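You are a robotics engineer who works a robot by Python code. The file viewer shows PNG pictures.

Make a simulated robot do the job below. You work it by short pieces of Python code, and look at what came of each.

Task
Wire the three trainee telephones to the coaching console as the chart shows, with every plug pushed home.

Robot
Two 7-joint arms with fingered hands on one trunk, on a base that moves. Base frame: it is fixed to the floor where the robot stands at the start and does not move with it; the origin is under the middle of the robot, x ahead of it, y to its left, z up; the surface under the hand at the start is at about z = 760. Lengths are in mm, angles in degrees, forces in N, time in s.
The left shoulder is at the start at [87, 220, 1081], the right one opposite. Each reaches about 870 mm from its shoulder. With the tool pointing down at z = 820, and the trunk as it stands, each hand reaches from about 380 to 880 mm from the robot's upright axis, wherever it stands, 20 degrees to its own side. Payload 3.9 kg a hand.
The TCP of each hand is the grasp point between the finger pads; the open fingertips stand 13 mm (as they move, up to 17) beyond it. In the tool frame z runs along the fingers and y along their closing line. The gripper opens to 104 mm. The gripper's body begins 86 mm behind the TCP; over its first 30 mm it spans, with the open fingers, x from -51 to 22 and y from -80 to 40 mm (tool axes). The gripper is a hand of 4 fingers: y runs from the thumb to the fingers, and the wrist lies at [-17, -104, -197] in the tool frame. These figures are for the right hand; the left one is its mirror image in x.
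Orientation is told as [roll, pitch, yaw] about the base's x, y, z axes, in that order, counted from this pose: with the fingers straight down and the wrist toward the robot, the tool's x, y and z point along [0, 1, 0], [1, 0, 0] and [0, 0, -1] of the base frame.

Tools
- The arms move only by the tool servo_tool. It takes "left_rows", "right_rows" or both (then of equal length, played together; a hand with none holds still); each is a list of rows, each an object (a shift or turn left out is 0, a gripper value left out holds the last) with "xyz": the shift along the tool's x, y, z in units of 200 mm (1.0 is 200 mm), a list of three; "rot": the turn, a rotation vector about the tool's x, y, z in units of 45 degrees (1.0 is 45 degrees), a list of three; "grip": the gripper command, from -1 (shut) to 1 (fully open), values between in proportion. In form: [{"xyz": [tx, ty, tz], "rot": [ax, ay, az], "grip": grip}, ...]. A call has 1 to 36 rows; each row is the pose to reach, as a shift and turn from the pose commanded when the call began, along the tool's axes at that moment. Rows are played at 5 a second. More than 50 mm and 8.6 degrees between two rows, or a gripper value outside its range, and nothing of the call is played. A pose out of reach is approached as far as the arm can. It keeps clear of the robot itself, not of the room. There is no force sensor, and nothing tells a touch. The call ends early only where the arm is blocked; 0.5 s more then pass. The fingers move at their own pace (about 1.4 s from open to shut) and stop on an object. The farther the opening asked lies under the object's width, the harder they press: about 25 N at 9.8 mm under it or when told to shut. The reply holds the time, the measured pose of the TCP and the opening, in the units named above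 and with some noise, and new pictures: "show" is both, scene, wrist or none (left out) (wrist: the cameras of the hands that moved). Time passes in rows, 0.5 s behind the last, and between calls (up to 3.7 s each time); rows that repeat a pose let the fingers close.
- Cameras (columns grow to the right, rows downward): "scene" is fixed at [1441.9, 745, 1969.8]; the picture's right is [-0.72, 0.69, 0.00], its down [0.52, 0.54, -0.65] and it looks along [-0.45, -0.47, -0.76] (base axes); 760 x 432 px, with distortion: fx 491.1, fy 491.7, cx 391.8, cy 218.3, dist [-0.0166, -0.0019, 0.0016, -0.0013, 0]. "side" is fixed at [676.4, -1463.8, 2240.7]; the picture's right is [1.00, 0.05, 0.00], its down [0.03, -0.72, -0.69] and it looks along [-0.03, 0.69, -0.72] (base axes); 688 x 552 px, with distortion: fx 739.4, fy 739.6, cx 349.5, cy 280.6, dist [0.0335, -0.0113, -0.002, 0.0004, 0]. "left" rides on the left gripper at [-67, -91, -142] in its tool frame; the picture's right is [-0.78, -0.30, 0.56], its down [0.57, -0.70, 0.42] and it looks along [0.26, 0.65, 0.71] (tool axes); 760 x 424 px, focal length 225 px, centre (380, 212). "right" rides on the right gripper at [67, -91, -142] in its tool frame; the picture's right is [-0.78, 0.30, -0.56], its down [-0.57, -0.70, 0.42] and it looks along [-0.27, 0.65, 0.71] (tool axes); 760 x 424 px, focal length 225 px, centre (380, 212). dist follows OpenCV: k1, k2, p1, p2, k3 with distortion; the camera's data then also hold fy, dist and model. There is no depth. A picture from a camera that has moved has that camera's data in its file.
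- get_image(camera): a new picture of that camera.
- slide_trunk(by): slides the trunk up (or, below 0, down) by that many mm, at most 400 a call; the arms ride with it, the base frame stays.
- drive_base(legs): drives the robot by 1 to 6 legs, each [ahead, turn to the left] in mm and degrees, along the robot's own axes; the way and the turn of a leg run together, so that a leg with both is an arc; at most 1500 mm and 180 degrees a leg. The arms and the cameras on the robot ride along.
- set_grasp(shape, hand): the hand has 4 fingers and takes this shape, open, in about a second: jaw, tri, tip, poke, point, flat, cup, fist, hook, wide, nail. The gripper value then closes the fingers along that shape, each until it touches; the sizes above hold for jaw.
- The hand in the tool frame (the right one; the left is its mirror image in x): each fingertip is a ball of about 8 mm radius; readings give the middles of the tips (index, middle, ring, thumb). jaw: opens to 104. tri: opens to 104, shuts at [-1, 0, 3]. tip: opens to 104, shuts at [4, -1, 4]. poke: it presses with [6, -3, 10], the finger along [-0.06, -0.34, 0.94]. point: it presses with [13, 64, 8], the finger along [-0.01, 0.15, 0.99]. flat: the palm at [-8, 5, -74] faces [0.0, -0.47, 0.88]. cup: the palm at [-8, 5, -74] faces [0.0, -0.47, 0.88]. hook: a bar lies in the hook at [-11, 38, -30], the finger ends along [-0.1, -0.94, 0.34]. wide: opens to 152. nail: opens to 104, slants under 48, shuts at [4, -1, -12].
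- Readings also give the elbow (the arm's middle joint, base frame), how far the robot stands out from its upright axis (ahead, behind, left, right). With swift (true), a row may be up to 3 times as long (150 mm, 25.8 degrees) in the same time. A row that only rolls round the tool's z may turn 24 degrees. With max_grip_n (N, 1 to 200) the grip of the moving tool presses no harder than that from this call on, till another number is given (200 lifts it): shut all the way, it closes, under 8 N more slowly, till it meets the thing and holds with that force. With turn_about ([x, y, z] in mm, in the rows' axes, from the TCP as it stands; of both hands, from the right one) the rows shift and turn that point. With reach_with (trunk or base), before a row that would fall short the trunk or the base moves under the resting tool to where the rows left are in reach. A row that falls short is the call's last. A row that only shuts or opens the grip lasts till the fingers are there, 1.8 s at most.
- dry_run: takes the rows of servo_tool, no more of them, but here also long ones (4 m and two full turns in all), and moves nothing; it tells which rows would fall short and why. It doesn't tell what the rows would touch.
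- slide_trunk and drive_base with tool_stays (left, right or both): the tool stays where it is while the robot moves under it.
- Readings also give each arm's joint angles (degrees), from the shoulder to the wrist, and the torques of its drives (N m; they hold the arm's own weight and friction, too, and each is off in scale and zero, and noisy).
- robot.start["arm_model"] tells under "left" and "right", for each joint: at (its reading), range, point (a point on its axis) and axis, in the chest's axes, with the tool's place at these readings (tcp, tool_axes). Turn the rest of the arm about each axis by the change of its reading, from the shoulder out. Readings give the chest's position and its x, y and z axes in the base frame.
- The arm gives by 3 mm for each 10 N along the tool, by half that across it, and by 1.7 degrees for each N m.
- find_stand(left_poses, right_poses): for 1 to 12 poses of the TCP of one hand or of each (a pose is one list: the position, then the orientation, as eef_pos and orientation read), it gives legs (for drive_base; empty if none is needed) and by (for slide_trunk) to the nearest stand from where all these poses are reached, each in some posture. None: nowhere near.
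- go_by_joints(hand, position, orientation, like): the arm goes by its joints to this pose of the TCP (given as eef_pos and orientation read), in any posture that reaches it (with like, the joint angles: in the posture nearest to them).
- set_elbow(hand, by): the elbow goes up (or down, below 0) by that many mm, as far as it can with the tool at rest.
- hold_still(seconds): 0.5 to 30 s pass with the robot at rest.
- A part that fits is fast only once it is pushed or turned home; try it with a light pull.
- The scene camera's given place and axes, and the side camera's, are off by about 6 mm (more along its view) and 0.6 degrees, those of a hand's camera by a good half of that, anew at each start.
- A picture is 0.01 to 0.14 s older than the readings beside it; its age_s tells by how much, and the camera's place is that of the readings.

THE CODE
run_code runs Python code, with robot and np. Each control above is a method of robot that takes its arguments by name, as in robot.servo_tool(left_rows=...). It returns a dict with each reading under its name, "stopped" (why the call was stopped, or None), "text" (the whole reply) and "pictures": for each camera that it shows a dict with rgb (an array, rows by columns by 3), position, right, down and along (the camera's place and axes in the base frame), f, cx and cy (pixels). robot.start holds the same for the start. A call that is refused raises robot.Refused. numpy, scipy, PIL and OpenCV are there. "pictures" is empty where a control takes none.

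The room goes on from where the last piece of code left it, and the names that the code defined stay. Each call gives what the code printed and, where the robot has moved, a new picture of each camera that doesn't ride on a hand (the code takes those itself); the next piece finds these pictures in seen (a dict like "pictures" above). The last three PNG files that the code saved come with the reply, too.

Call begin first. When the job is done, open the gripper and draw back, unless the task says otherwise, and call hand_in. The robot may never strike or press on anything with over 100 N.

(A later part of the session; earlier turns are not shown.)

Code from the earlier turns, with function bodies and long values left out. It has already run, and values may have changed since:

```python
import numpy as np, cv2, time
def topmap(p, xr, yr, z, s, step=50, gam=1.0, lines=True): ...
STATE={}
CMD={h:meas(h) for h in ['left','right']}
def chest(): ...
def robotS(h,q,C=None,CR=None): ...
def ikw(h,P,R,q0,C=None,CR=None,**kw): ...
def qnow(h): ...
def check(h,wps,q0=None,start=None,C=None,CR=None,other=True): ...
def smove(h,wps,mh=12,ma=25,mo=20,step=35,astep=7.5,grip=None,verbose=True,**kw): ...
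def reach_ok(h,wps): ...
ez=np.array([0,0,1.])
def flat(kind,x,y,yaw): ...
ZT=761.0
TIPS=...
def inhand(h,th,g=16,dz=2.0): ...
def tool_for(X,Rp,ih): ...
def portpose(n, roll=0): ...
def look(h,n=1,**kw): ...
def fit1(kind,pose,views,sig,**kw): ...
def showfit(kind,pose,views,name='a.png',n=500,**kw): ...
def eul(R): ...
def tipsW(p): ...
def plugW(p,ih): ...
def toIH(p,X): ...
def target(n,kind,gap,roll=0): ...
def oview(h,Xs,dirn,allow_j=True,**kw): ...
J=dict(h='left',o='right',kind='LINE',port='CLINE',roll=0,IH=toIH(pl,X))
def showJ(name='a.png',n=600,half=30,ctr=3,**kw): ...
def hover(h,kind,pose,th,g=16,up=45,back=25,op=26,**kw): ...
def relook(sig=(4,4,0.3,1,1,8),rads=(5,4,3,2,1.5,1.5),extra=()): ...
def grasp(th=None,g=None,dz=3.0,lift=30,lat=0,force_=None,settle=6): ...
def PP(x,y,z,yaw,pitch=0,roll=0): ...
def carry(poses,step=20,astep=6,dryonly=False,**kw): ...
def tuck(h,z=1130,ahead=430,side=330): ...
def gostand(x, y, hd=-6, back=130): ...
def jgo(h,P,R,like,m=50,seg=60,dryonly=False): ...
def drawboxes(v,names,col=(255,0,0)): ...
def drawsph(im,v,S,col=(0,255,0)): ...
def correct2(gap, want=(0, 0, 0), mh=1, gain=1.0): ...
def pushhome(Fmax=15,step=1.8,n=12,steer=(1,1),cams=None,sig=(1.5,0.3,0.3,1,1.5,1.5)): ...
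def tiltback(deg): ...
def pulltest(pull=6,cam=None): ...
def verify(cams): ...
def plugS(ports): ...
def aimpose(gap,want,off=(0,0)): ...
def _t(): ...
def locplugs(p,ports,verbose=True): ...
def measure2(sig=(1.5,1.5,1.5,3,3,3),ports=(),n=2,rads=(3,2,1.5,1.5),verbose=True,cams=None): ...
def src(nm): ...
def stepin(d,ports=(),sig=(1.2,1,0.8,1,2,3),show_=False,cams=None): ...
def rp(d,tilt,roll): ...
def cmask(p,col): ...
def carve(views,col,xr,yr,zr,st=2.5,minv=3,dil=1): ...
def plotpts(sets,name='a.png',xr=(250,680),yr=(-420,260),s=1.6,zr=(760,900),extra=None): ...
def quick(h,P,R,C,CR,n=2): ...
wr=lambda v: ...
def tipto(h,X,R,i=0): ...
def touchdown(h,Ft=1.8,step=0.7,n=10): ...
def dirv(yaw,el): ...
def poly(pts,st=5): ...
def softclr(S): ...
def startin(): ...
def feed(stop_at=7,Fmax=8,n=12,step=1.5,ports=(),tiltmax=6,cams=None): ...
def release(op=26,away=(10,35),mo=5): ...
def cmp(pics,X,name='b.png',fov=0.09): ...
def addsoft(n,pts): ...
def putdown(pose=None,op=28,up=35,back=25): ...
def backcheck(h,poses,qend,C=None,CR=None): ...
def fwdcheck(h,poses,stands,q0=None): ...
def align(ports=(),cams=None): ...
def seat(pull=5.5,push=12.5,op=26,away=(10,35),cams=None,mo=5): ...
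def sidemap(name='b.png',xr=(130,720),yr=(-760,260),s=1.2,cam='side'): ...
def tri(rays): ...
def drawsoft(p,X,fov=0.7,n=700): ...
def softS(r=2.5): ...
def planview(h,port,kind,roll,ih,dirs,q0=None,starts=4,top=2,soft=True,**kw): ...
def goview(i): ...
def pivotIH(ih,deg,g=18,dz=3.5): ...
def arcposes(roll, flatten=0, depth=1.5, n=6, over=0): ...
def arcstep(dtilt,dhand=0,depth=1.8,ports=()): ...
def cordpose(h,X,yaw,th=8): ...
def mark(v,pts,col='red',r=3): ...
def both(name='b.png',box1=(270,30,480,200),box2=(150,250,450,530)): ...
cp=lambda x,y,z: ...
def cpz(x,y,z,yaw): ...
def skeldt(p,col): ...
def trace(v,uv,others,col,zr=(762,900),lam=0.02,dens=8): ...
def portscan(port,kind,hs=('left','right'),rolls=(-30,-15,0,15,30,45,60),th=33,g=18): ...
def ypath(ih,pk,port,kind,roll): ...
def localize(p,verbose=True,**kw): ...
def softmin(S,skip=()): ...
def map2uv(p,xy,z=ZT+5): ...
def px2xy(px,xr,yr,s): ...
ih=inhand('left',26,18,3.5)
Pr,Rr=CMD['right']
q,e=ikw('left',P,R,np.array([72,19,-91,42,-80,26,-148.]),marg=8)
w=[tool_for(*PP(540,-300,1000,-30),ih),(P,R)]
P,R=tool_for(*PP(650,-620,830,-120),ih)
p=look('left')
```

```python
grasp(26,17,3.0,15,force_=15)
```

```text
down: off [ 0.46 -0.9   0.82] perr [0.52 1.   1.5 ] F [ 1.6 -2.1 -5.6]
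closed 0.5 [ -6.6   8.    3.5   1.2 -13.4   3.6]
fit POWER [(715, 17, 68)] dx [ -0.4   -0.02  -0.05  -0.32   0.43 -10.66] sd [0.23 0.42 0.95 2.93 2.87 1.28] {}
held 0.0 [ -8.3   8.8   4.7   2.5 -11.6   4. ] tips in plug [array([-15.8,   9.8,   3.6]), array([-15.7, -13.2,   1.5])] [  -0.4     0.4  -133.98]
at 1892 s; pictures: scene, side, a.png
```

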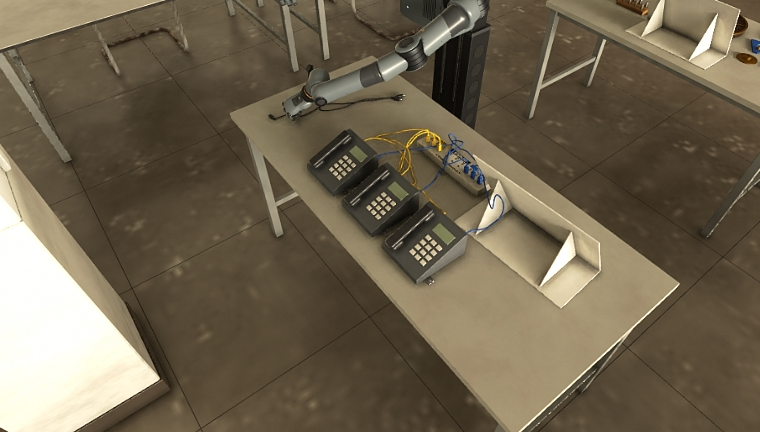

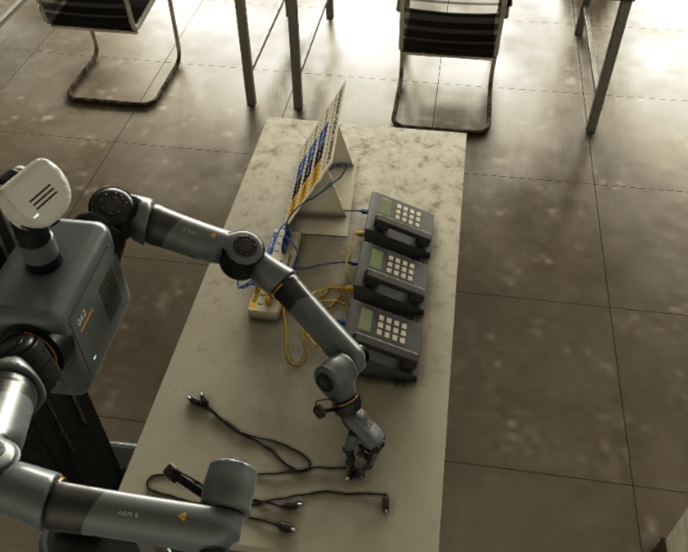

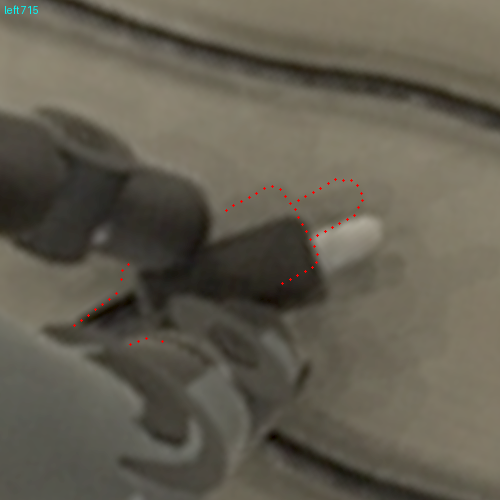

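```python
X=J['X']; ctr=X[0]-X[1][:,0]*10
oview('right',[ctr,ctr+X[1][:,0]*20],dirv(-150,25),dmin=130,mh=20,So=robotS('left',qnow('left')),Sblock=robotS('left',qnow('left')),cone=20)
vs=[look('left',2),look('right',2)]
X=fit1('POWER',(X[0]-ez*4,X[1]),vs,(4,4,4,8,15,10),rads=(7,6,5,4,3,2,1.5,1.5)); print(eul(X[1]),X[0],[(X[1].T@(t-X[0])).round(1) for t in tipsW(vs[0])])
showfit('POWER',X,vs,'a.png',n=600,half=35,gam=0.55)
```

```text
cand 4.43 pen 0.0 L 137 ang 20 [ 753. -723.  844.] [ 24. -58.   7.] [  71.   38. -122.   56.  108.   59.   19.]
loc 716 left no features
loc 717 right no features
fit POWER [(716, 58, 70), (717, 36, 179)] dx [ -0.47  -2.43   0.72 -18.92   7.11  -6.2 ] sd [0.11 0.05 0.1  0.72 0.44 0.23] {}
[ -19.8    6.3 -141.3] [ 638.15 -646.58  774.39] [array([-17.7,   8.4,   9.7]), array([-14.5, -12.5,   0.5])]
at 1897 s; pictures: scene, side, a.png
```

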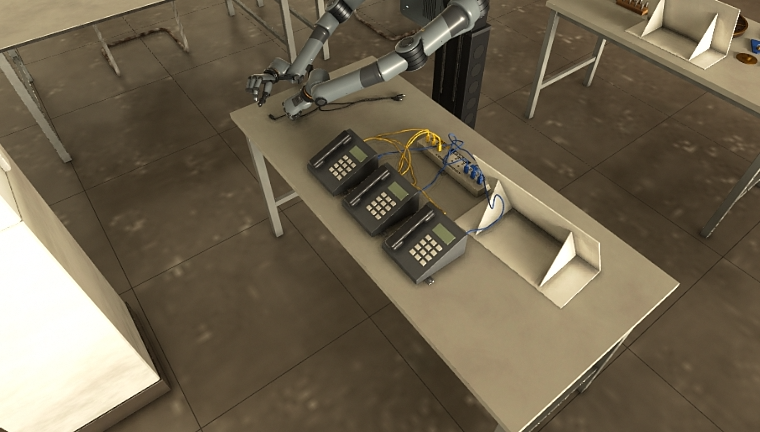

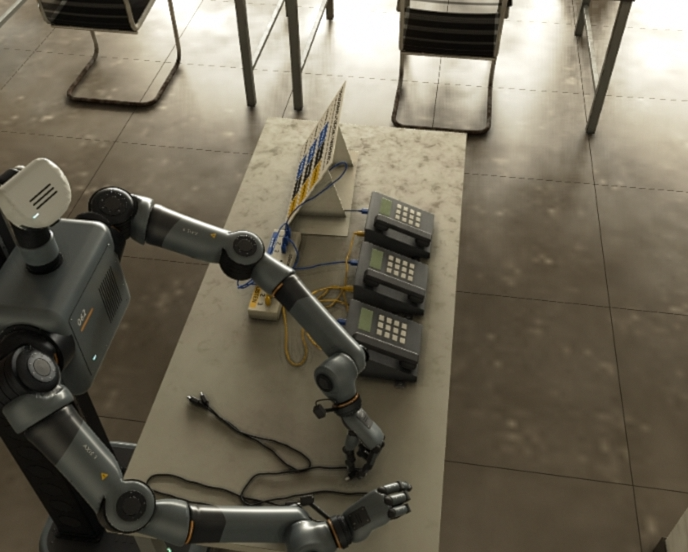

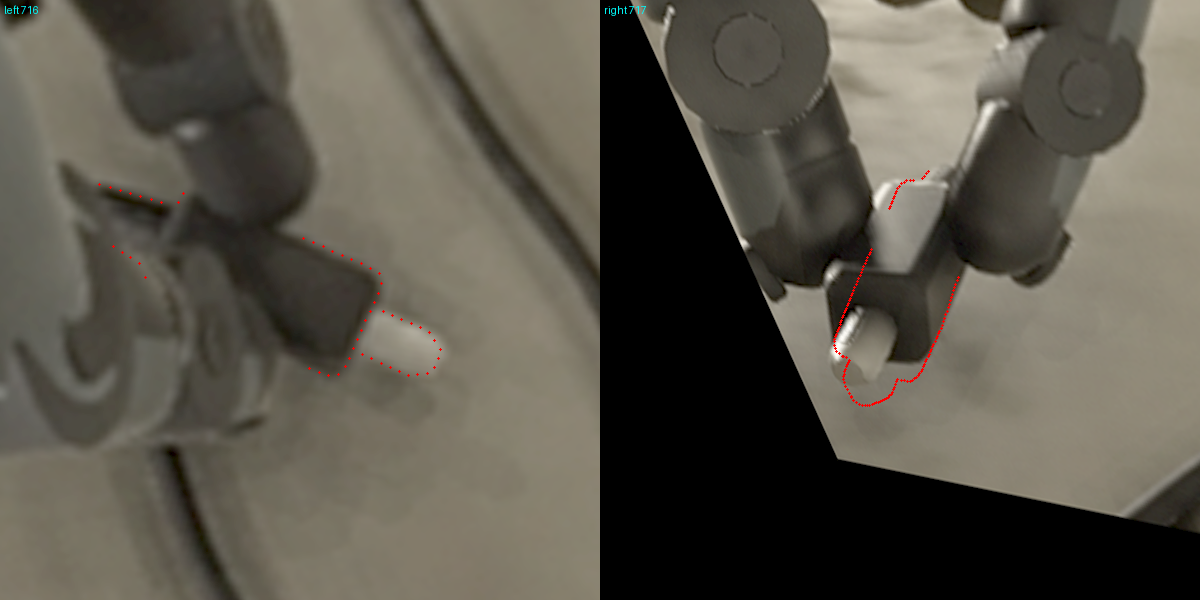

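```python
X1=fit1('POWER',PP(637.5,-646,777,-140,2,0),vs,(2,2,2,3,5,5),rads=(4,3,2,1.5,1.5)); print(eul(X1[1]),X1[0],[(X1[1].T@(t-X1[0])).round(1) for t in tipsW(vs[0])],tipsW(vs[0]))
showfit('POWER',X1,vs,'a.png',n=600,half=35,gam=0.55); print(TIPS)
```

```text
fit POWER [(716, 35, 62), (717, 92, 150)] dx [ 1.3   0.72 -0.22  9.32 -1.37 -3.71] sd [0.16 0.05 0.13 0.68 0.34 0.19] {}
[   9.23    0.94 -143.81] [ 636.48 -646.76  776.96] [array([-18.9,  12. ,   3.4]), array([-14.9, -10.7,   5.2])] [array([ 658.37, -644.75,  782.58]), array([ 641.74, -628.84,  780.66])]
{'right': (array([ 8. , 13. ,  3.8]), array([  0.1, -14.5,   2.9])), 'left': (array([-8.2, 13. ,  3.6]), array([ -0.1, -14.5,   2.8]))}
at 1897 s; pictures: a.png
```

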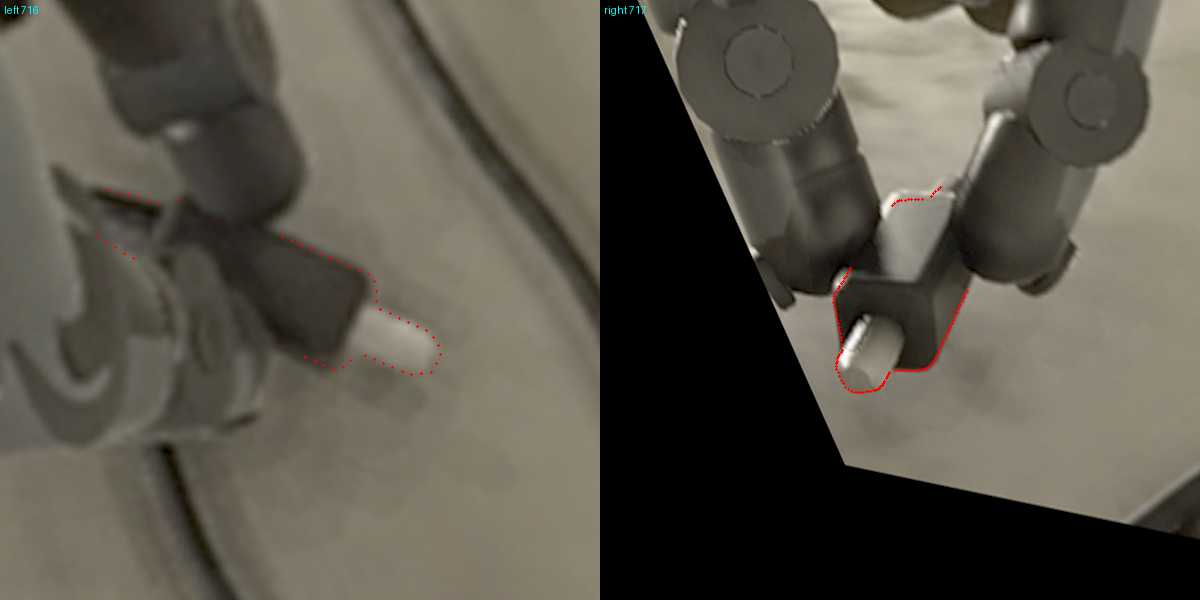

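```python
J['X']=X1; J['IH']=toIH(vs[0],X1)
Pr,Rr=CMD['right']; smove('right',[(Pr+np.array([0,-70,110]),Rr)],verbose=False)
path=[PP(636,-640,800,-140),PP(640,-570,810,-70),PP(640,-490,800,0),PP(640,-480,785,10)]; carry(path,dryonly=True)
carry(path,mh=5,step=12,verbose=False); p=look('left'); J['X']=fit1('POWER',plugW(p,J['IH']),[p],(1,1,1,3,3,6),rads=(3,2,1.5)); J['IH']=toIH(p,J['X']); print(eul(J['X'][1]),STATE['left_fingertips'])
putdown(op=19); relook()
```

```text
{'hand': (19.0, 0, 'table'), 'arm': (138.4, 8, 'hsC'), 'marg': 19, 'ikerr': np.float64(0.1), 'other': 150, 'self': 175, 'q': array([  84.,    2., -107.,   21.,  -81.,   92.,    6.])} True
loc 718 left no features
fit POWER [(718, 46, 58)] dx [-0.27 -0.18 -0.24 -2.01 -2.16  0.12] sd [0.21 0.2  0.9  2.51 2.74 0.68] {}
[-1.9  -1.88  9.87] [[-6.6, 8.6, 4.8], [11.3, -2.0, -56.1], [29.5, -4.2, -64.0], [3.1, -12.1, 2.7]]
put F [-0.2  0.6 -0.4]
loc 720 left {'kC': 3} out 0 med 0.10 d [ 0.34 -0.29 -0.38  0.03 -0.02 -0.01]
fit POWER [(720, 17, 92)] dx [ 1.65  1.7   0.01 -0.07 -0.03 13.99] sd [0.27 0.2  0.3  0.99 1.   0.86] {}
plug [ 639.98 -475.92  766.31] [-0.07 -0.03 23.86] q [ 86.3   8.7 -99.9  34.8 -86.6  97.9  12. ]
at 1911 s; pictures: scene, side, a.png
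```

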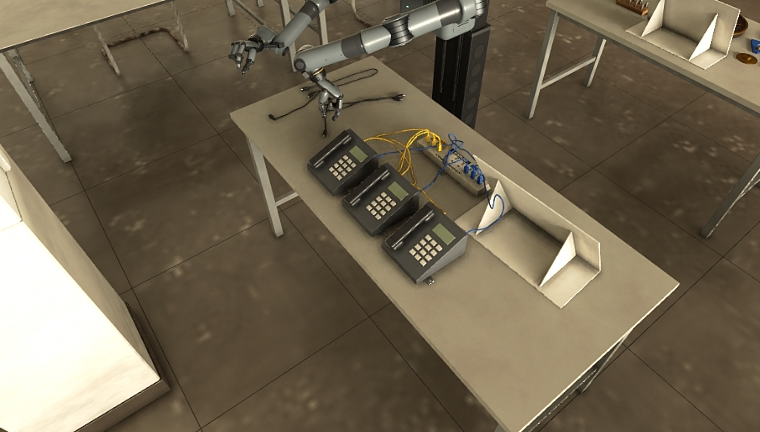

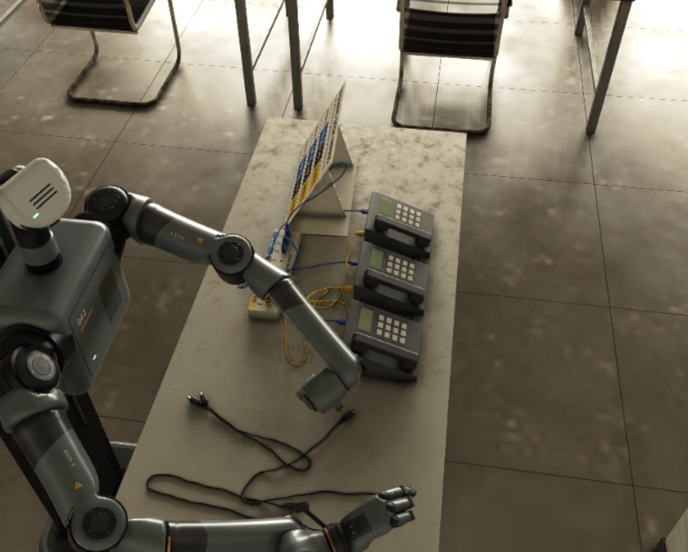

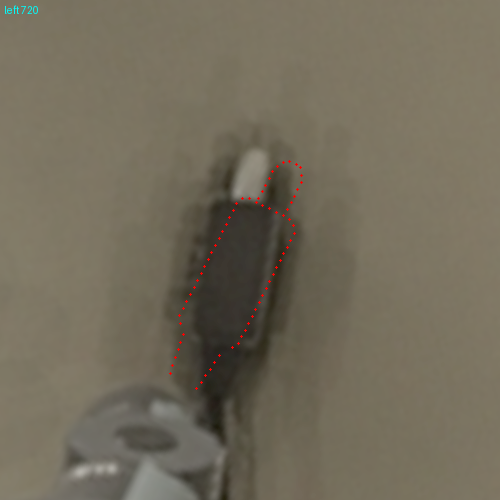

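```python
J['pose']=flat('POWER',637,-473,38); relook()
TIPS0={k:v for k,v in TIPS.items()}
TIPSK={'right':(np.array([7.8,10.0,4.2]),np.array([-1.2,-12.8,3.2])),'left':(np.array([-7.8,10.0,4.2]),np.array([1.2,-12.8,3.2]))}
TIPS.update(TIPSK)
ih=inhand('left',24,17,3.6); P,R=tool_for(*J['pose'],ih); print(check('left',[(P+ez*30,R),(P,R)]))
C,CR=chest()
for z in (1160,1100,1060): fwdcheck('left',[(P,R),(P+ez*100,R),tool_for(*PP(560,-330,900,-10),ih),tool_for(*portpose('CPOWER',5),ih)],[(C[0],C[1],-5,z)])
```

```text
loc 721 left {'kC': 4} out 1 med 0.27 d [ 0.22 -0.16 -0.28  0.02 -0.02 -0.01]
fit POWER [(721, 53, 90)] dx [ 0.88 -0.45  0.05 -0.79 -0.14  3.68] sd [0.16 0.14 0.3  0.97 0.97 0.52] {}
plug [ 637.47 -472.22  766.37] [-0.79 -0.12 41.68] q [ 86.3   8.6 -99.9  34.8 -86.6  97.9  12. ]
{'hand': (0.6, 0, 'table'), 'arm': (44.6, 9, 'table'), 'marg': 2, 'ikerr': np.float64(311.3), 'other': 139, 'self': 92, 'q': array([  80.,   -7., -145.,    4.,  -42.,   98.,   10.])}
(np.float64(-1.7), np.float64(-469.6), -5, 1160) e 38 [83, -5, -139, 10, -46, 96, 12] marg 2 self 132 ik 188.0 arm (112.4, 'table') [80, 50, -99, 85, -118, 91, -4]
(np.float64(-1.7), np.float64(-469.6), -5, 1100) e 26 [83, -2, -77, 10, -108, 107, 12] marg 2 self 160 ik 101.0 arm (123.2, 'hsC') [98, 51, -115, 89, -103, 85, -3]
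(np.float64(-1.7), np.float64(-469.6), -5, 1060) e 19 [92, -3, -134, 10, -48, 107, 10] marg 2 self 153 ik 14.7 arm (129.1, 'hsC') [122, 39, -145, 91, -78, 67, -6]
at 1912 s; pictures: scene, side, a.png
```

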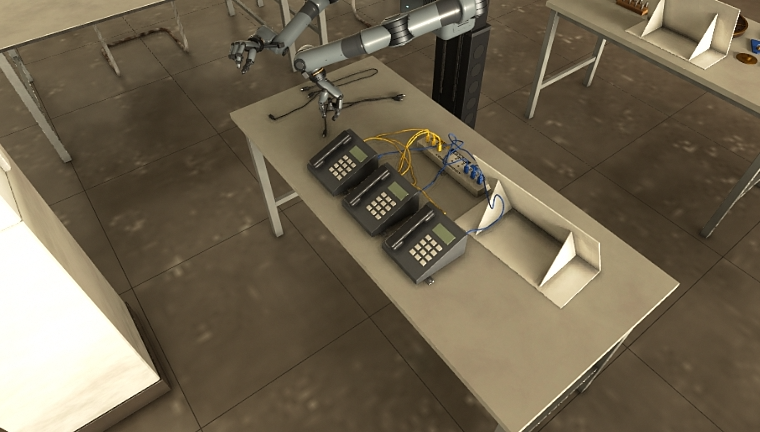

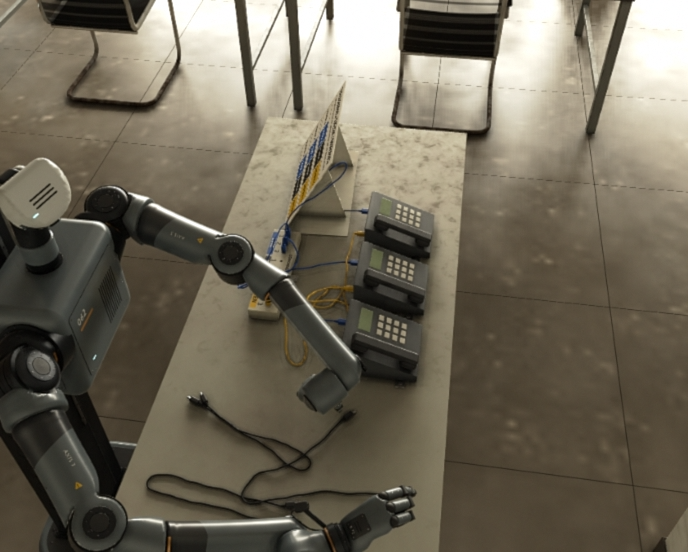

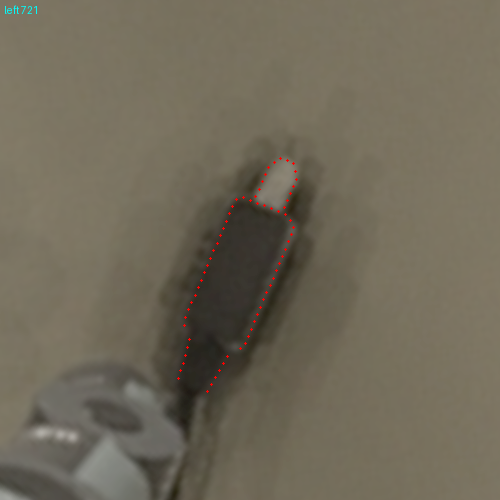

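```python
KA=J['pose']; h='right'; ih=inhand(h,30,18,3.6); Xp,Rp=portpose('POWER3',-25)
ps=[tool_for(*KA,ih),tool_for(KA[0]+ez*130,KA[1],ih),tool_for(*PP(520,-330,930,95,5),ih),tool_for(*PP(440,-180,940,120,20),ih),tool_for(*PP(400,-60,940,140,55),ih),tool_for(Xp+ez*130,Rp,ih),tool_for(Xp,Rp,ih)]
for st in [(-125,-245,-6,1160),(-110,-200,-6,1160),(-110,-160,-6,1160),(-110,-160,-6,1120)]:
    for q0 in ([64,8,-97,87,-16,-74,51],[100,-3,-129,89,11,-76,93]): fwdcheck(h,ps[::-1],[st],q0)
```

```text
(-125, -245, -6, 1160) e 0 [59, -9, -101, 63, -20, -79, 60] marg 15 self 118 ik 0.0 arm (107.0, 'table') [42, 8, -23, 51, -8, -62, 107]
(-125, -245, -6, 1160) e 0 [89, -15, -125, 70, 15, -81, 84] marg 10 self 137 ik 0.0 arm (118.6, 'table') [59, 32, -77, 61, 31, -57, 137]
(-110, -200, -6, 1160) e 0 [58, 1, -102, 77, -23, -83, 60] marg 22 self 118 ik 0.0 arm (106.6, 'table') [38, 13, -23, 58, -4, -62, 104]
(-110, -200, -6, 1160) e 0 [95, -10, -128, 84, 17, -86, 92] marg 15 self 118 ik 0.0 arm (122.0, 'table') [64, 42, -90, 68, 38, -52, 143]
(-110, -160, -6, 1160) e 0 [57, 8, -102, 85, -25, -84, 60] marg 23 self 120 ik 0.0 arm (106.9, 'table') [38, 19, -25, 58, 2, -60, 103]
(-110, -160, -6, 1160) e 0 [96, -4, -130, 91, 14, -87, 95] marg 19 self 120 ik 0.0 arm (123.2, 'table') [67, 45, -96, 68, 42, -46, 143]
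(-110, -160, -6, 1120) e 0 [60, 10, -99, 91, -23, -86, 56] marg 19 self 120 ik 0.0 arm (94.8, 'table') [38, 18, -20, 64, 1, -66, 99]
(-110, -160, -6, 1120) e 0 [101, 0, -127, 98, 15, -88, 93] marg 22 self 120 ik 0.0 arm (122.3, 'table') [70, 49, -95, 74, 44, -49, 141]
at 1912 s; pictures: none, as the robot has not moved
```

```python
tuck('left',z=1090,ahead=420,side=300); tuck('right',z=1060,ahead=450,side=300); print(CMD['left'][0],CMD['right'][0],qnow('left'),qnow('right'))
gostand(-115,-190,-6)
```

```text
[ 443.06 -207.73 1090.  ] [ 420.31 -808.17 1060.  ] [ 136.4   86.7 -124.8  114.6  -75.5  108.7    8.6] [-52.2  65.8  22.3 137.1  31.9  20.8  43.1]
legs [[0.0, -1.0], [-273.0, 0.0], [0.0, 90.0], [264.0, 0.0], [0.0, -90.0], [130.0, 0.0]] (197.3, 35, 'bLISTEN3') (-115, -190, -6)
drive None [-117.0, -187.2, -4.9] [-119.8, -187.1, 1165.3]
at 1933 s; pictures: scene, side
```

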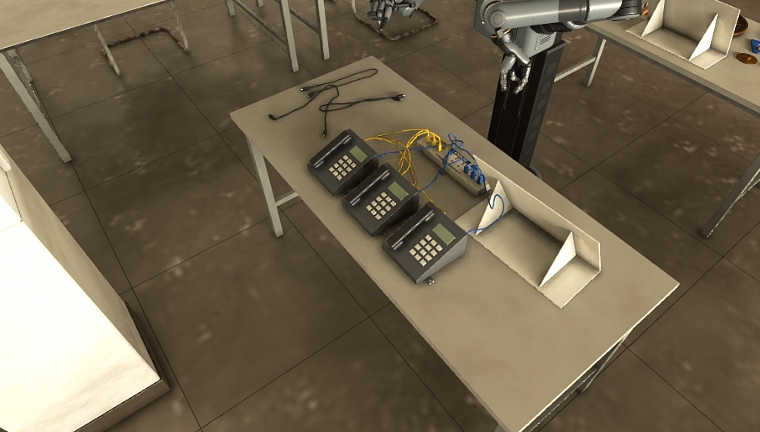

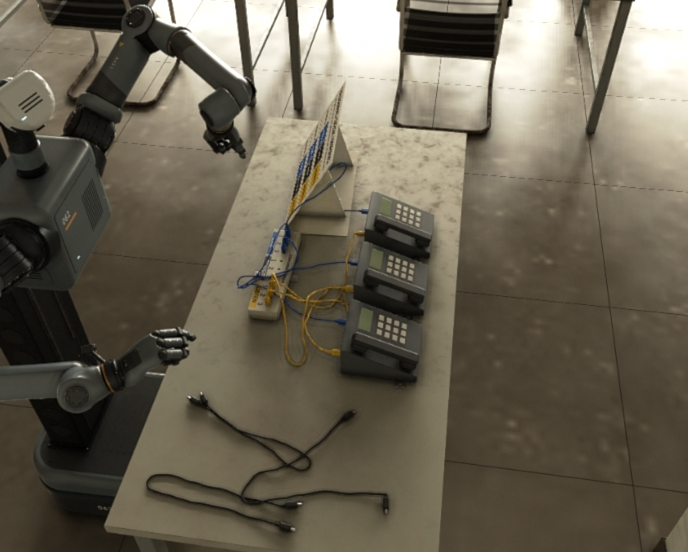

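```python
h='right'; P,R=tool_for(KA[0]+np.array([-40,-40,150]),KA[1],ih); q,e=ikw(h,P,R,np.array([64,42,-90,68,38,-52,143.]),marg=8); print(q,e)
jgo(h,P,R,q); hover(h,'POWER',KA,30,18,op=18)
```

```text
[ 70.74  65.68 -84.1   93.54  47.44 -60.84 135.52] 0.02036484348920064
jgo [[-52, 66, 22, 137, 32, 21, 43], [71, 66, -84, 94, 47, -61, 136]] 95
   now [ 67.1  65.6 -79.1  94.2  45.9 -62.7 134. ]
loc 722 right no features
fit POWER [(722, 49, 81)] dx [-0.82  0.11  0.03  0.22 -0.17 -1.39] sd [0.18 0.16 0.3  0.97 0.97 0.66] {}
plug [ 636.98 -472.9   766.43] [-0.57 -0.3  40.29] q [ 60.8  51.2 -82.5  77.8  37.1 -55.4 138.8]
at 1941 s; pictures: scene, side, a.png
```

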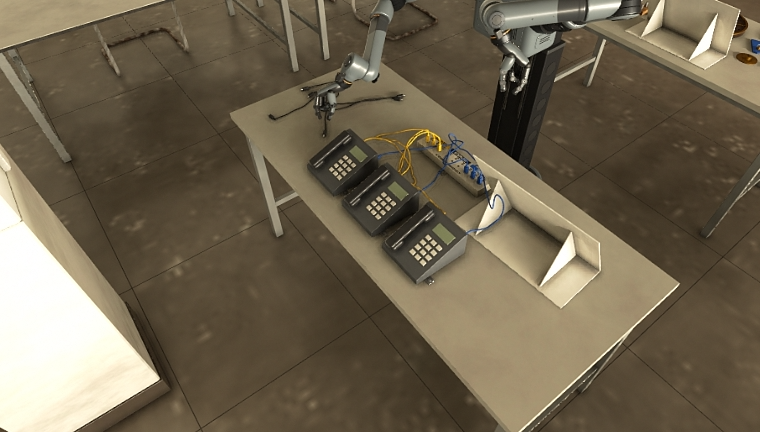

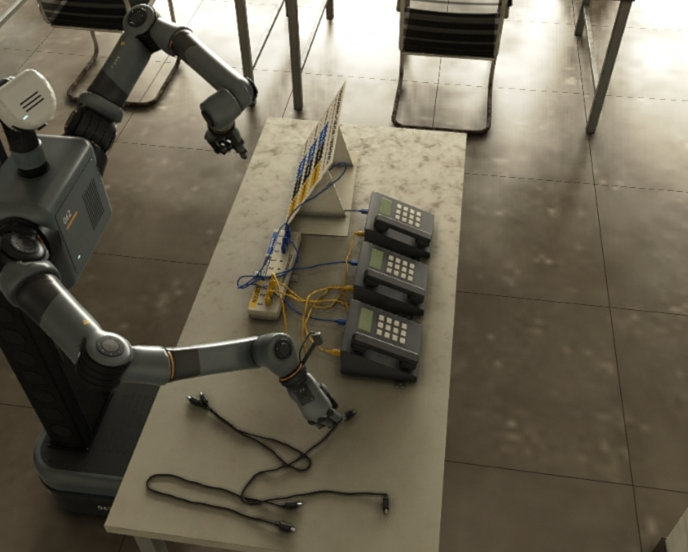

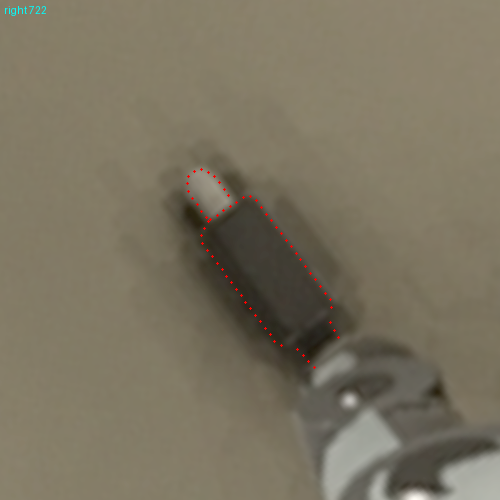

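```python
grasp(30,18,3.2,20,force_=12)
```

```text
down: off [-0.84  0.29 -0.24] perr [0.23 0.39 0.47] F [-0.6 -0.1 -0.3]
closed 11.0 [  7.9  10.3   3.8  -0.6 -12.7   2. ]
fit POWER [(724, 51, 72)] dx [ 1.5  -0.81  0.34  0.95  0.67  4.97] sd [0.18 0.4  0.93 2.42 2.36 1.12] {}
held 11.0 [  7.9  10.3   3.8  -0.6 -12.7   2. ] tips in plug [array([-19.8, -11.1,   4.4]), array([-17.6,  13.4,   4.9])] [ 0.95  0.58 45.13]
at 1955 s; pictures: scene, side, a.png
```

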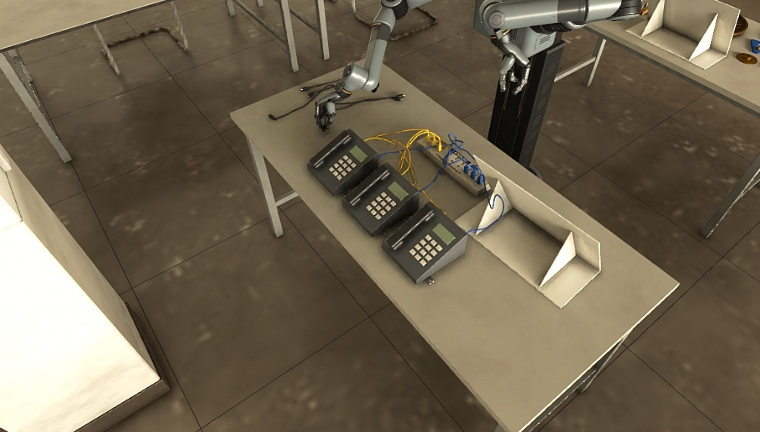

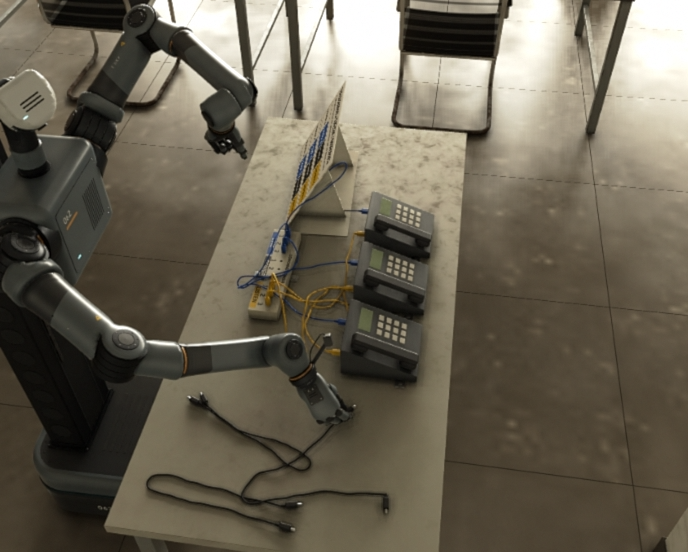

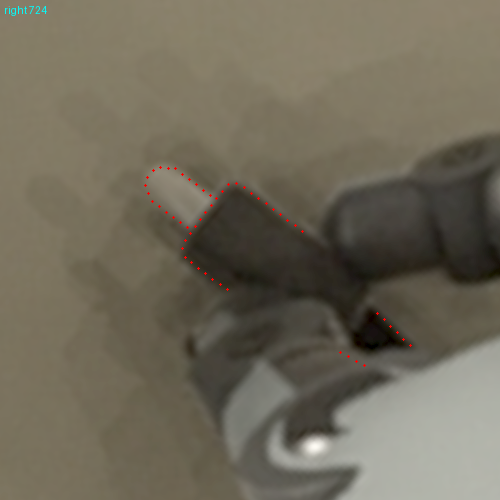

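```python
J.update(port='POWER3',roll=-25)
carry([PP(620,-485,870,50),PP(540,-400,920,85,0),PP(490,-290,935,105,0)],step=14,astep=4,verbose=False); print(STATE['right_finger_gap'],STATE['right_fingertips'])
p=look('right'); J['vs']=[p]; J['X']=plugW(p,J['IH']); showJ(n=400)
```

```text
11.0 [[7.9, 10.3, 3.8], [-11.5, -2.1, -55.9], [-30.1, -4.4, -63.2], [-0.8, -12.2, 1.8]]
loc 725 right {'con': 14, 'C': 8, 'tC': 2} out 0 med 0.13 d [ 0.14 -0.01  1.41 -0.03 -0.02 -0.06]
at 1961 s; pictures: scene, side, a.png
```

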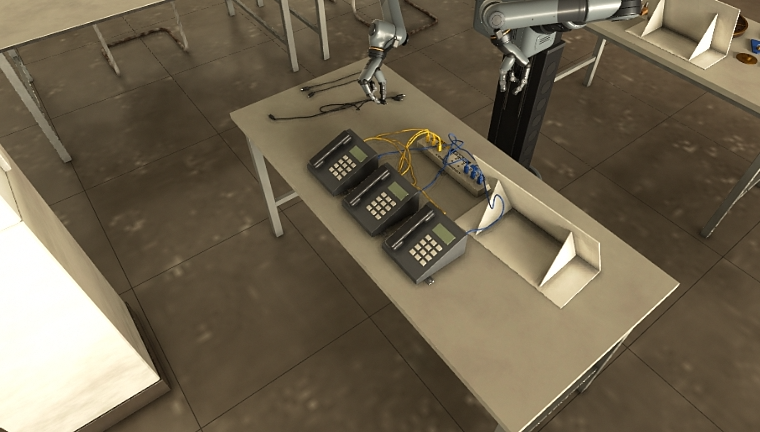

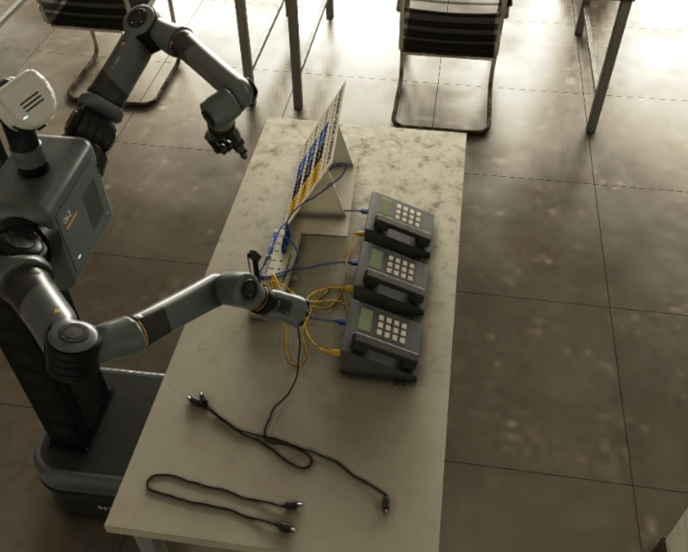

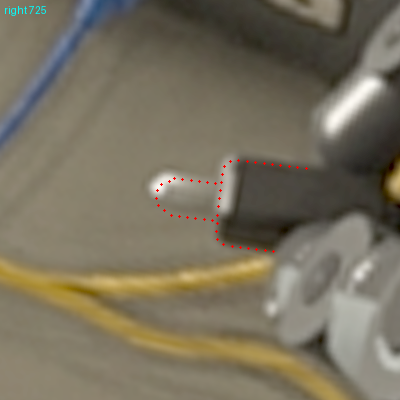

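```python
Xp,Rp=portpose('POWER3',-25)
path=[PP(450,-150,945,112,5),PP(420,-10,950,115,20),PP(410,-30,950,135,55),(Xp+ez*140,Rp)]; carry(path,dryonly=True)
carry(path,step=16,astep=5,verbose=False); print(STATE['right_finger_gap'],qnow('right'))
p=look('right'); J['vs']=[p]; J['X']=plugW(p,J['IH']); showJ(n=400)
VW=planview('right','POWER3','POWER',-25,J['IH'],[(60,35),(40,30),(20,45),(75,25)],starts=4,top=2)
```

```text
{'hand': (95.3, 8, 'bLISTEN1'), 'arm': (232.9, 9, 'bLISTEN2'), 'marg': 26, 'ikerr': np.float64(0.3), 'other': 11, 'self': 125, 'q': array([ 109.,    8., -118.,  105.,   18.,  -89.,   91.])} True
{'hand': (95.3, 8, 'bLISTEN1'), 'arm': (232.9, 9, 'bLISTEN2'), 'marg': 26, 'ikerr': np.float64(0.3), 'other': 11, 'self': 125, 'q': array([ 109.,    8., -118.,  105.,   18.,  -89.,   91.])}
Traceback (most recent call last):
  File "code375", line 3, in <module>
    carry(path,step=16,astep=5,verbose=False); print(STATE['right_finger_gap'],qnow('right'))
    ~~~~~^^^^^^^^^^^^^^^^^^^^^^^^^^^^^^^^^^^^
  File "code64", line 6, in carry
    return smove(h,w,step=step,astep=astep,**kw)
  File "code14", line 14, in smove
    if c['hand'][0]<mh or c['arm'][0]<ma or c['other']<mo: print(c); raise RuntimeError('clearance')
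                                                                     ^^^^^^^^^^^^^^^^^^^^^^^^^^^^^^^
RuntimeError: clearance
at 1961 s; pictures: scene, side
```

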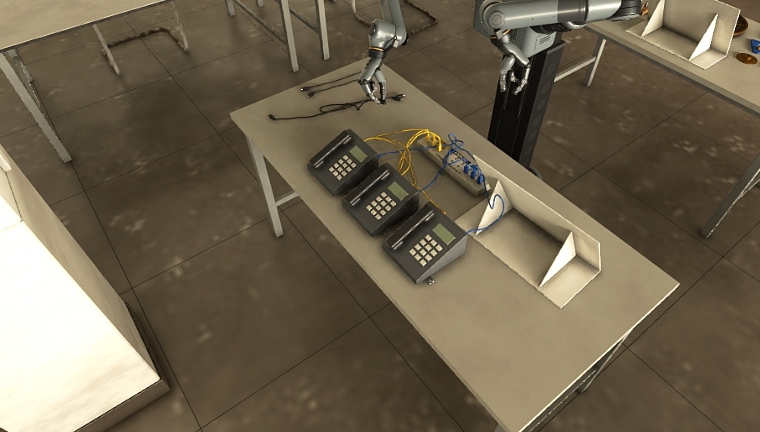

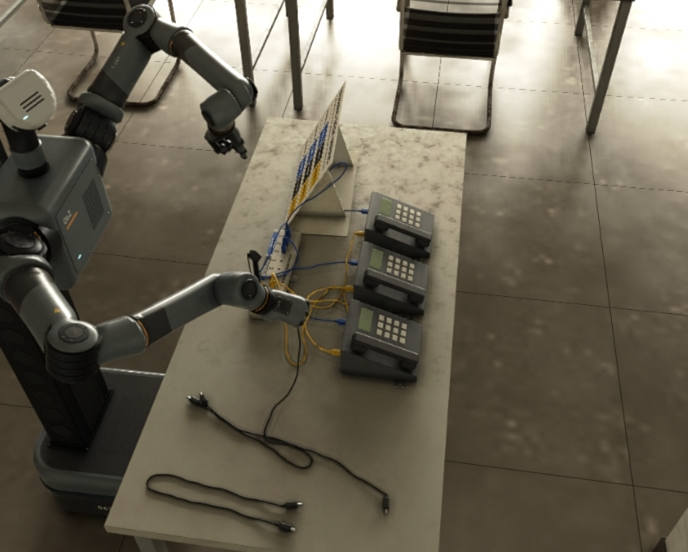

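```python
Pl,Rl=CMD['left']; w=[(Pl+np.array([20,150,0]),Rl)]; print(check('left',w),reach_ok('left',w)); smove('left',w,verbose=False)
carry(path,step=16,astep=5,verbose=False); print(STATE['right_finger_gap'],qnow('right'))
p=look('right'); J['vs']=[p]; J['X']=plugW(p,J['IH']); showJ(n=400)
VW=planview('right','POWER3','POWER',-25,J['IH'],[(60,35),(40,30),(20,45),(75,25)],starts=4,top=2)
```

```text
{'hand': (204.6, 8, 'gus84_11'), 'arm': (315.9, 9, 'chart'), 'marg': 2, 'ikerr': np.float64(0.3), 'other': 297, 'self': 207, 'q': array([ 143.,  108., -133.,  107.,  -97.,  113.,  -17.])} True
11.0 [ 110.3    7.3 -118.3  105.7   18.3  -88.7   91.7]
loc 726 right {'con': 21, 'A': 18, 'B': 20, 'C': 11} out 6 med 0.13 d [ 0.12 -0.81 -0.38  0.01  0.02  0.06]
holder q [  97.   -6. -131.   88.   14.  -87.  100.] err 0.0 arm (109.1, 9, 'table') self 126
  0 (60, 35) cost 5.25 pen 0.0 L 276 yaw 50 el 43 sep 109 [383.  85. 905.] [97, 62, -132, 66, -47, 100, -77] (1, (18.5, 'chart'), 78, 251, 'soft', 45)
  1 (60, 35) cost 5.30 pen 0.0 L 231 yaw 39 el 51 sep 111 [593. -87. 857.] [64, 31, -49, 24, -72, 78, 61] (1, (25.3, 'phB'), 41, 230, 'soft', 41)
  2 (40, 30) cost 5.13 pen 0.0 L 261 yaw 39 el 45 sep 115 [553. 109. 807.] [76, 26, -104, 19, -93, 91, 36] None
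  3 (40, 30) cost 5.29 pen 0.0 L 269 yaw 27 el 49 sep 117 [594.  71. 828.] [82, 28, -110, 31, -92, 82, 35] None
  4 (20, 45) cost 4.50 pen 0.0 L 134 yaw 26 el 48 sep 119 [ 374. -153.  897.] [83, 42, -123, 60, -1, 101, -18] None
  5 (20, 45) cost 4.97 pen 0.0 L 235 yaw 33 el 53 sep 112 [ 595. -115.  880.] [87, 59, -121, 86, -30, 0, -40] None
  6 (75, 25) cost 4.92 pen 0.0 L 246 yaw 90 el 33 sep 80 [262.  48. 916.] [81, 86, -132, 90, -18, 91, -111] (1, (44.9, 'chart'), 58, 254, 'soft', 73)
  7 (75, 25) cost 5.16 pen 0.0 L 164 yaw 63 el 36 sep 102 [501. -97. 809.] [76, 51, -116, 62, -1, 60, 21] None
at 1972 s; pictures: scene, side, a.png
```

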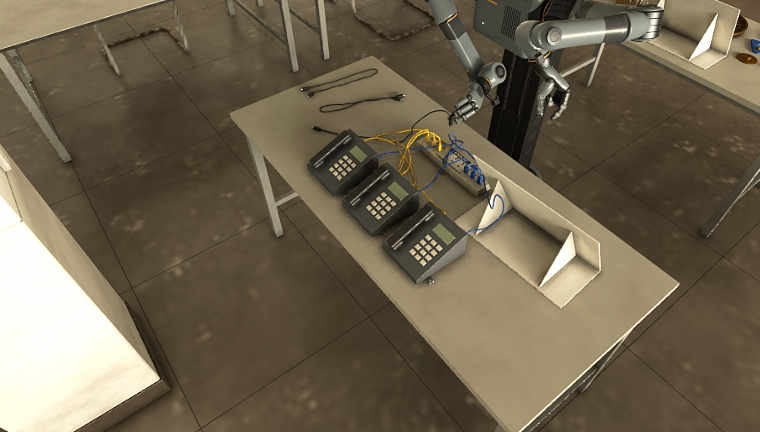

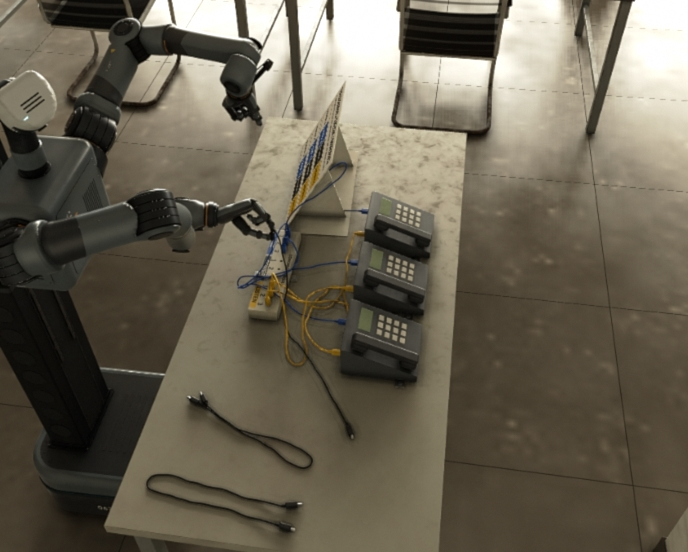

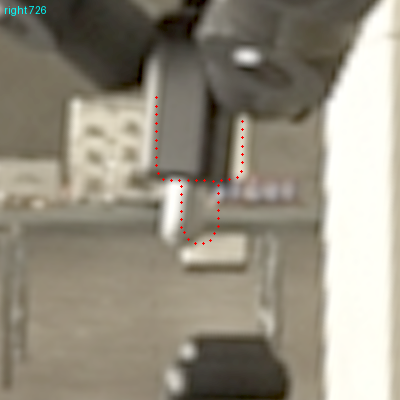

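```python
VW0=VW
addsoft('K2',[[412,-59,965],[425,-90,985],[455,-170,950],[490,-270,860],[530,-350,780],[590,-450,763],[630,-510,764]])
VW=planview('right','POWER3','POWER',-25,J['IH'],[(30,40),(10,45),(45,35)],starts=6,top=3,q0s=[[43,48,-38,74,58,-91,14],[66,41,-67,57,66,-88,-8],[64,31,-49,24,-72,78,61],[23,72,-39,97,126,-99,100]])
```

```text
holder q [  97.   -6. -131.   88.   14.  -87.  100.] err 0.0 arm (109.1, 9, 'table') self 126
  0 (30, 40) cost 4.88 pen 0.0 L 192 yaw 39 el 37 sep 119 [ 541. -139.  882.] [71, 26, -127, 15, 29, 98, 23] None
  1 (30, 40) cost 4.99 pen 0.0 L 194 yaw 17 el 50 sep 121 [489.  97. 818.] [74, 26, -96, 26, 96, -95, -4] None
  2 (30, 40) cost 5.00 pen 0.0 L 218 yaw 32 el 49 sep 116 [ 584. -121.  854.] [81, 31, -128, 29, 11, 72, 43] (1, (28.2, 'phB'), 30, 218, 'soft', 23)
  3 (10, 45) cost 4.95 pen 0.0 L 188 yaw 13 el 51 sep 121 [489.  92. 818.] [77, 28, -104, 33, 102, -92, 0] None
  4 (10, 45) cost 4.99 pen 0.0 L 214 yaw 29 el 47 sep 118 [ 570. -141.  863.] [79, 28, -130, 24, 16, 81, 35] (1, (39.5, 'phB'), 15, 209, 'soft', 21)
  5 (10, 45) cost 5.02 pen 0.0 L 193 yaw 3 el 49 sep 125 [501.  63. 808.] [57, 32, -51, 51, 54, -101, 23] None
  6 (45, 35) cost 4.97 pen 0.0 L 199 yaw 34 el 41 sep 120 [ 534. -149.  877.] [72, 25, -117, 15, 12, 97, 25] (2, (71.1, 'phB'), 9, 207, 'soft', 19)
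  7 (45, 35) cost 5.14 pen 0.0 L 199 yaw 49 el 40 sep 111 [ 537. -112.  867.] [83, 50, -122, 59, 11, 66, 6] (1, (15.7, 'chart'), 10, 247, 'soft', 29)
  8 (45, 35) cost 5.28 pen 0.0 L 211 yaw 22 el 54 sep 116 [499.  73. 809.] [38, 32, -22, 72, 36, -102, 35] None
at 1972 s; pictures: scene, side
```

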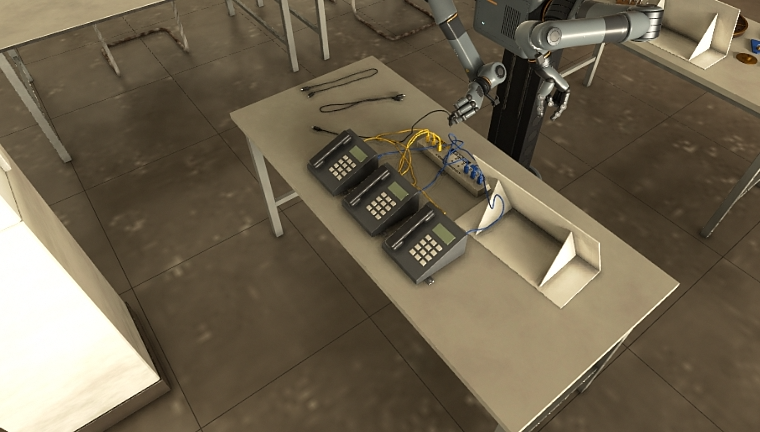

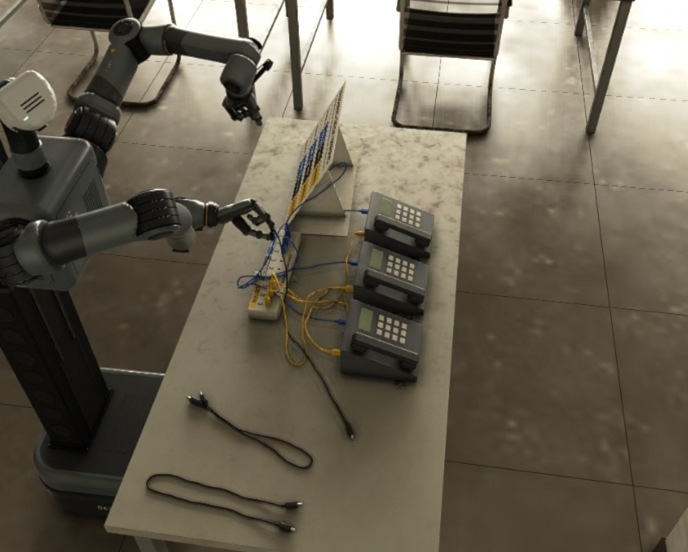

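```python
carry([target('POWER3','POWER',80,-25),target('POWER3','POWER',38,-25)],step=12,mh=5,mo=8,verbose=False)
addsoft('K2',[[412,-59,880],[425,-90,905],[455,-170,895],[490,-270,830],[530,-350,770],[590,-450,763],[630,-510,764]])
goview(2)
measure2(sig=(2,2,2,6,8,8),rads=(6,5,4,3,2,1.5,1.5)); showJ(half=50,ctr=15)
```

```text
loc 727 right {'con': 10, 'A': 12, 'B': 8, 'C': 5} out 4 med 0.19 d [ 0.62  0.21  0.09  0.07 -0.03  0.03]
loc 728 left {'con': 4, 'B': 14} out 1 med 0.12 d [-0.04  0.4  -0.04  0.04  0.03 -0.02]
fit POWER [(727, 26, 80), (728, 39, 91)] dx [ 1.25  0.67  2.31 -3.89  7.83 -8.43] sd [0.13 0.13 0.18 2.24 0.98 0.54] {}
   TIP (in, y, z) [-38.06  -2.35  -0.62] ANG [-3.84  7.75 -8.42] thumb [0.0, -12.4, 2.2]
at 1979 s; pictures: scene, side, a.png
```

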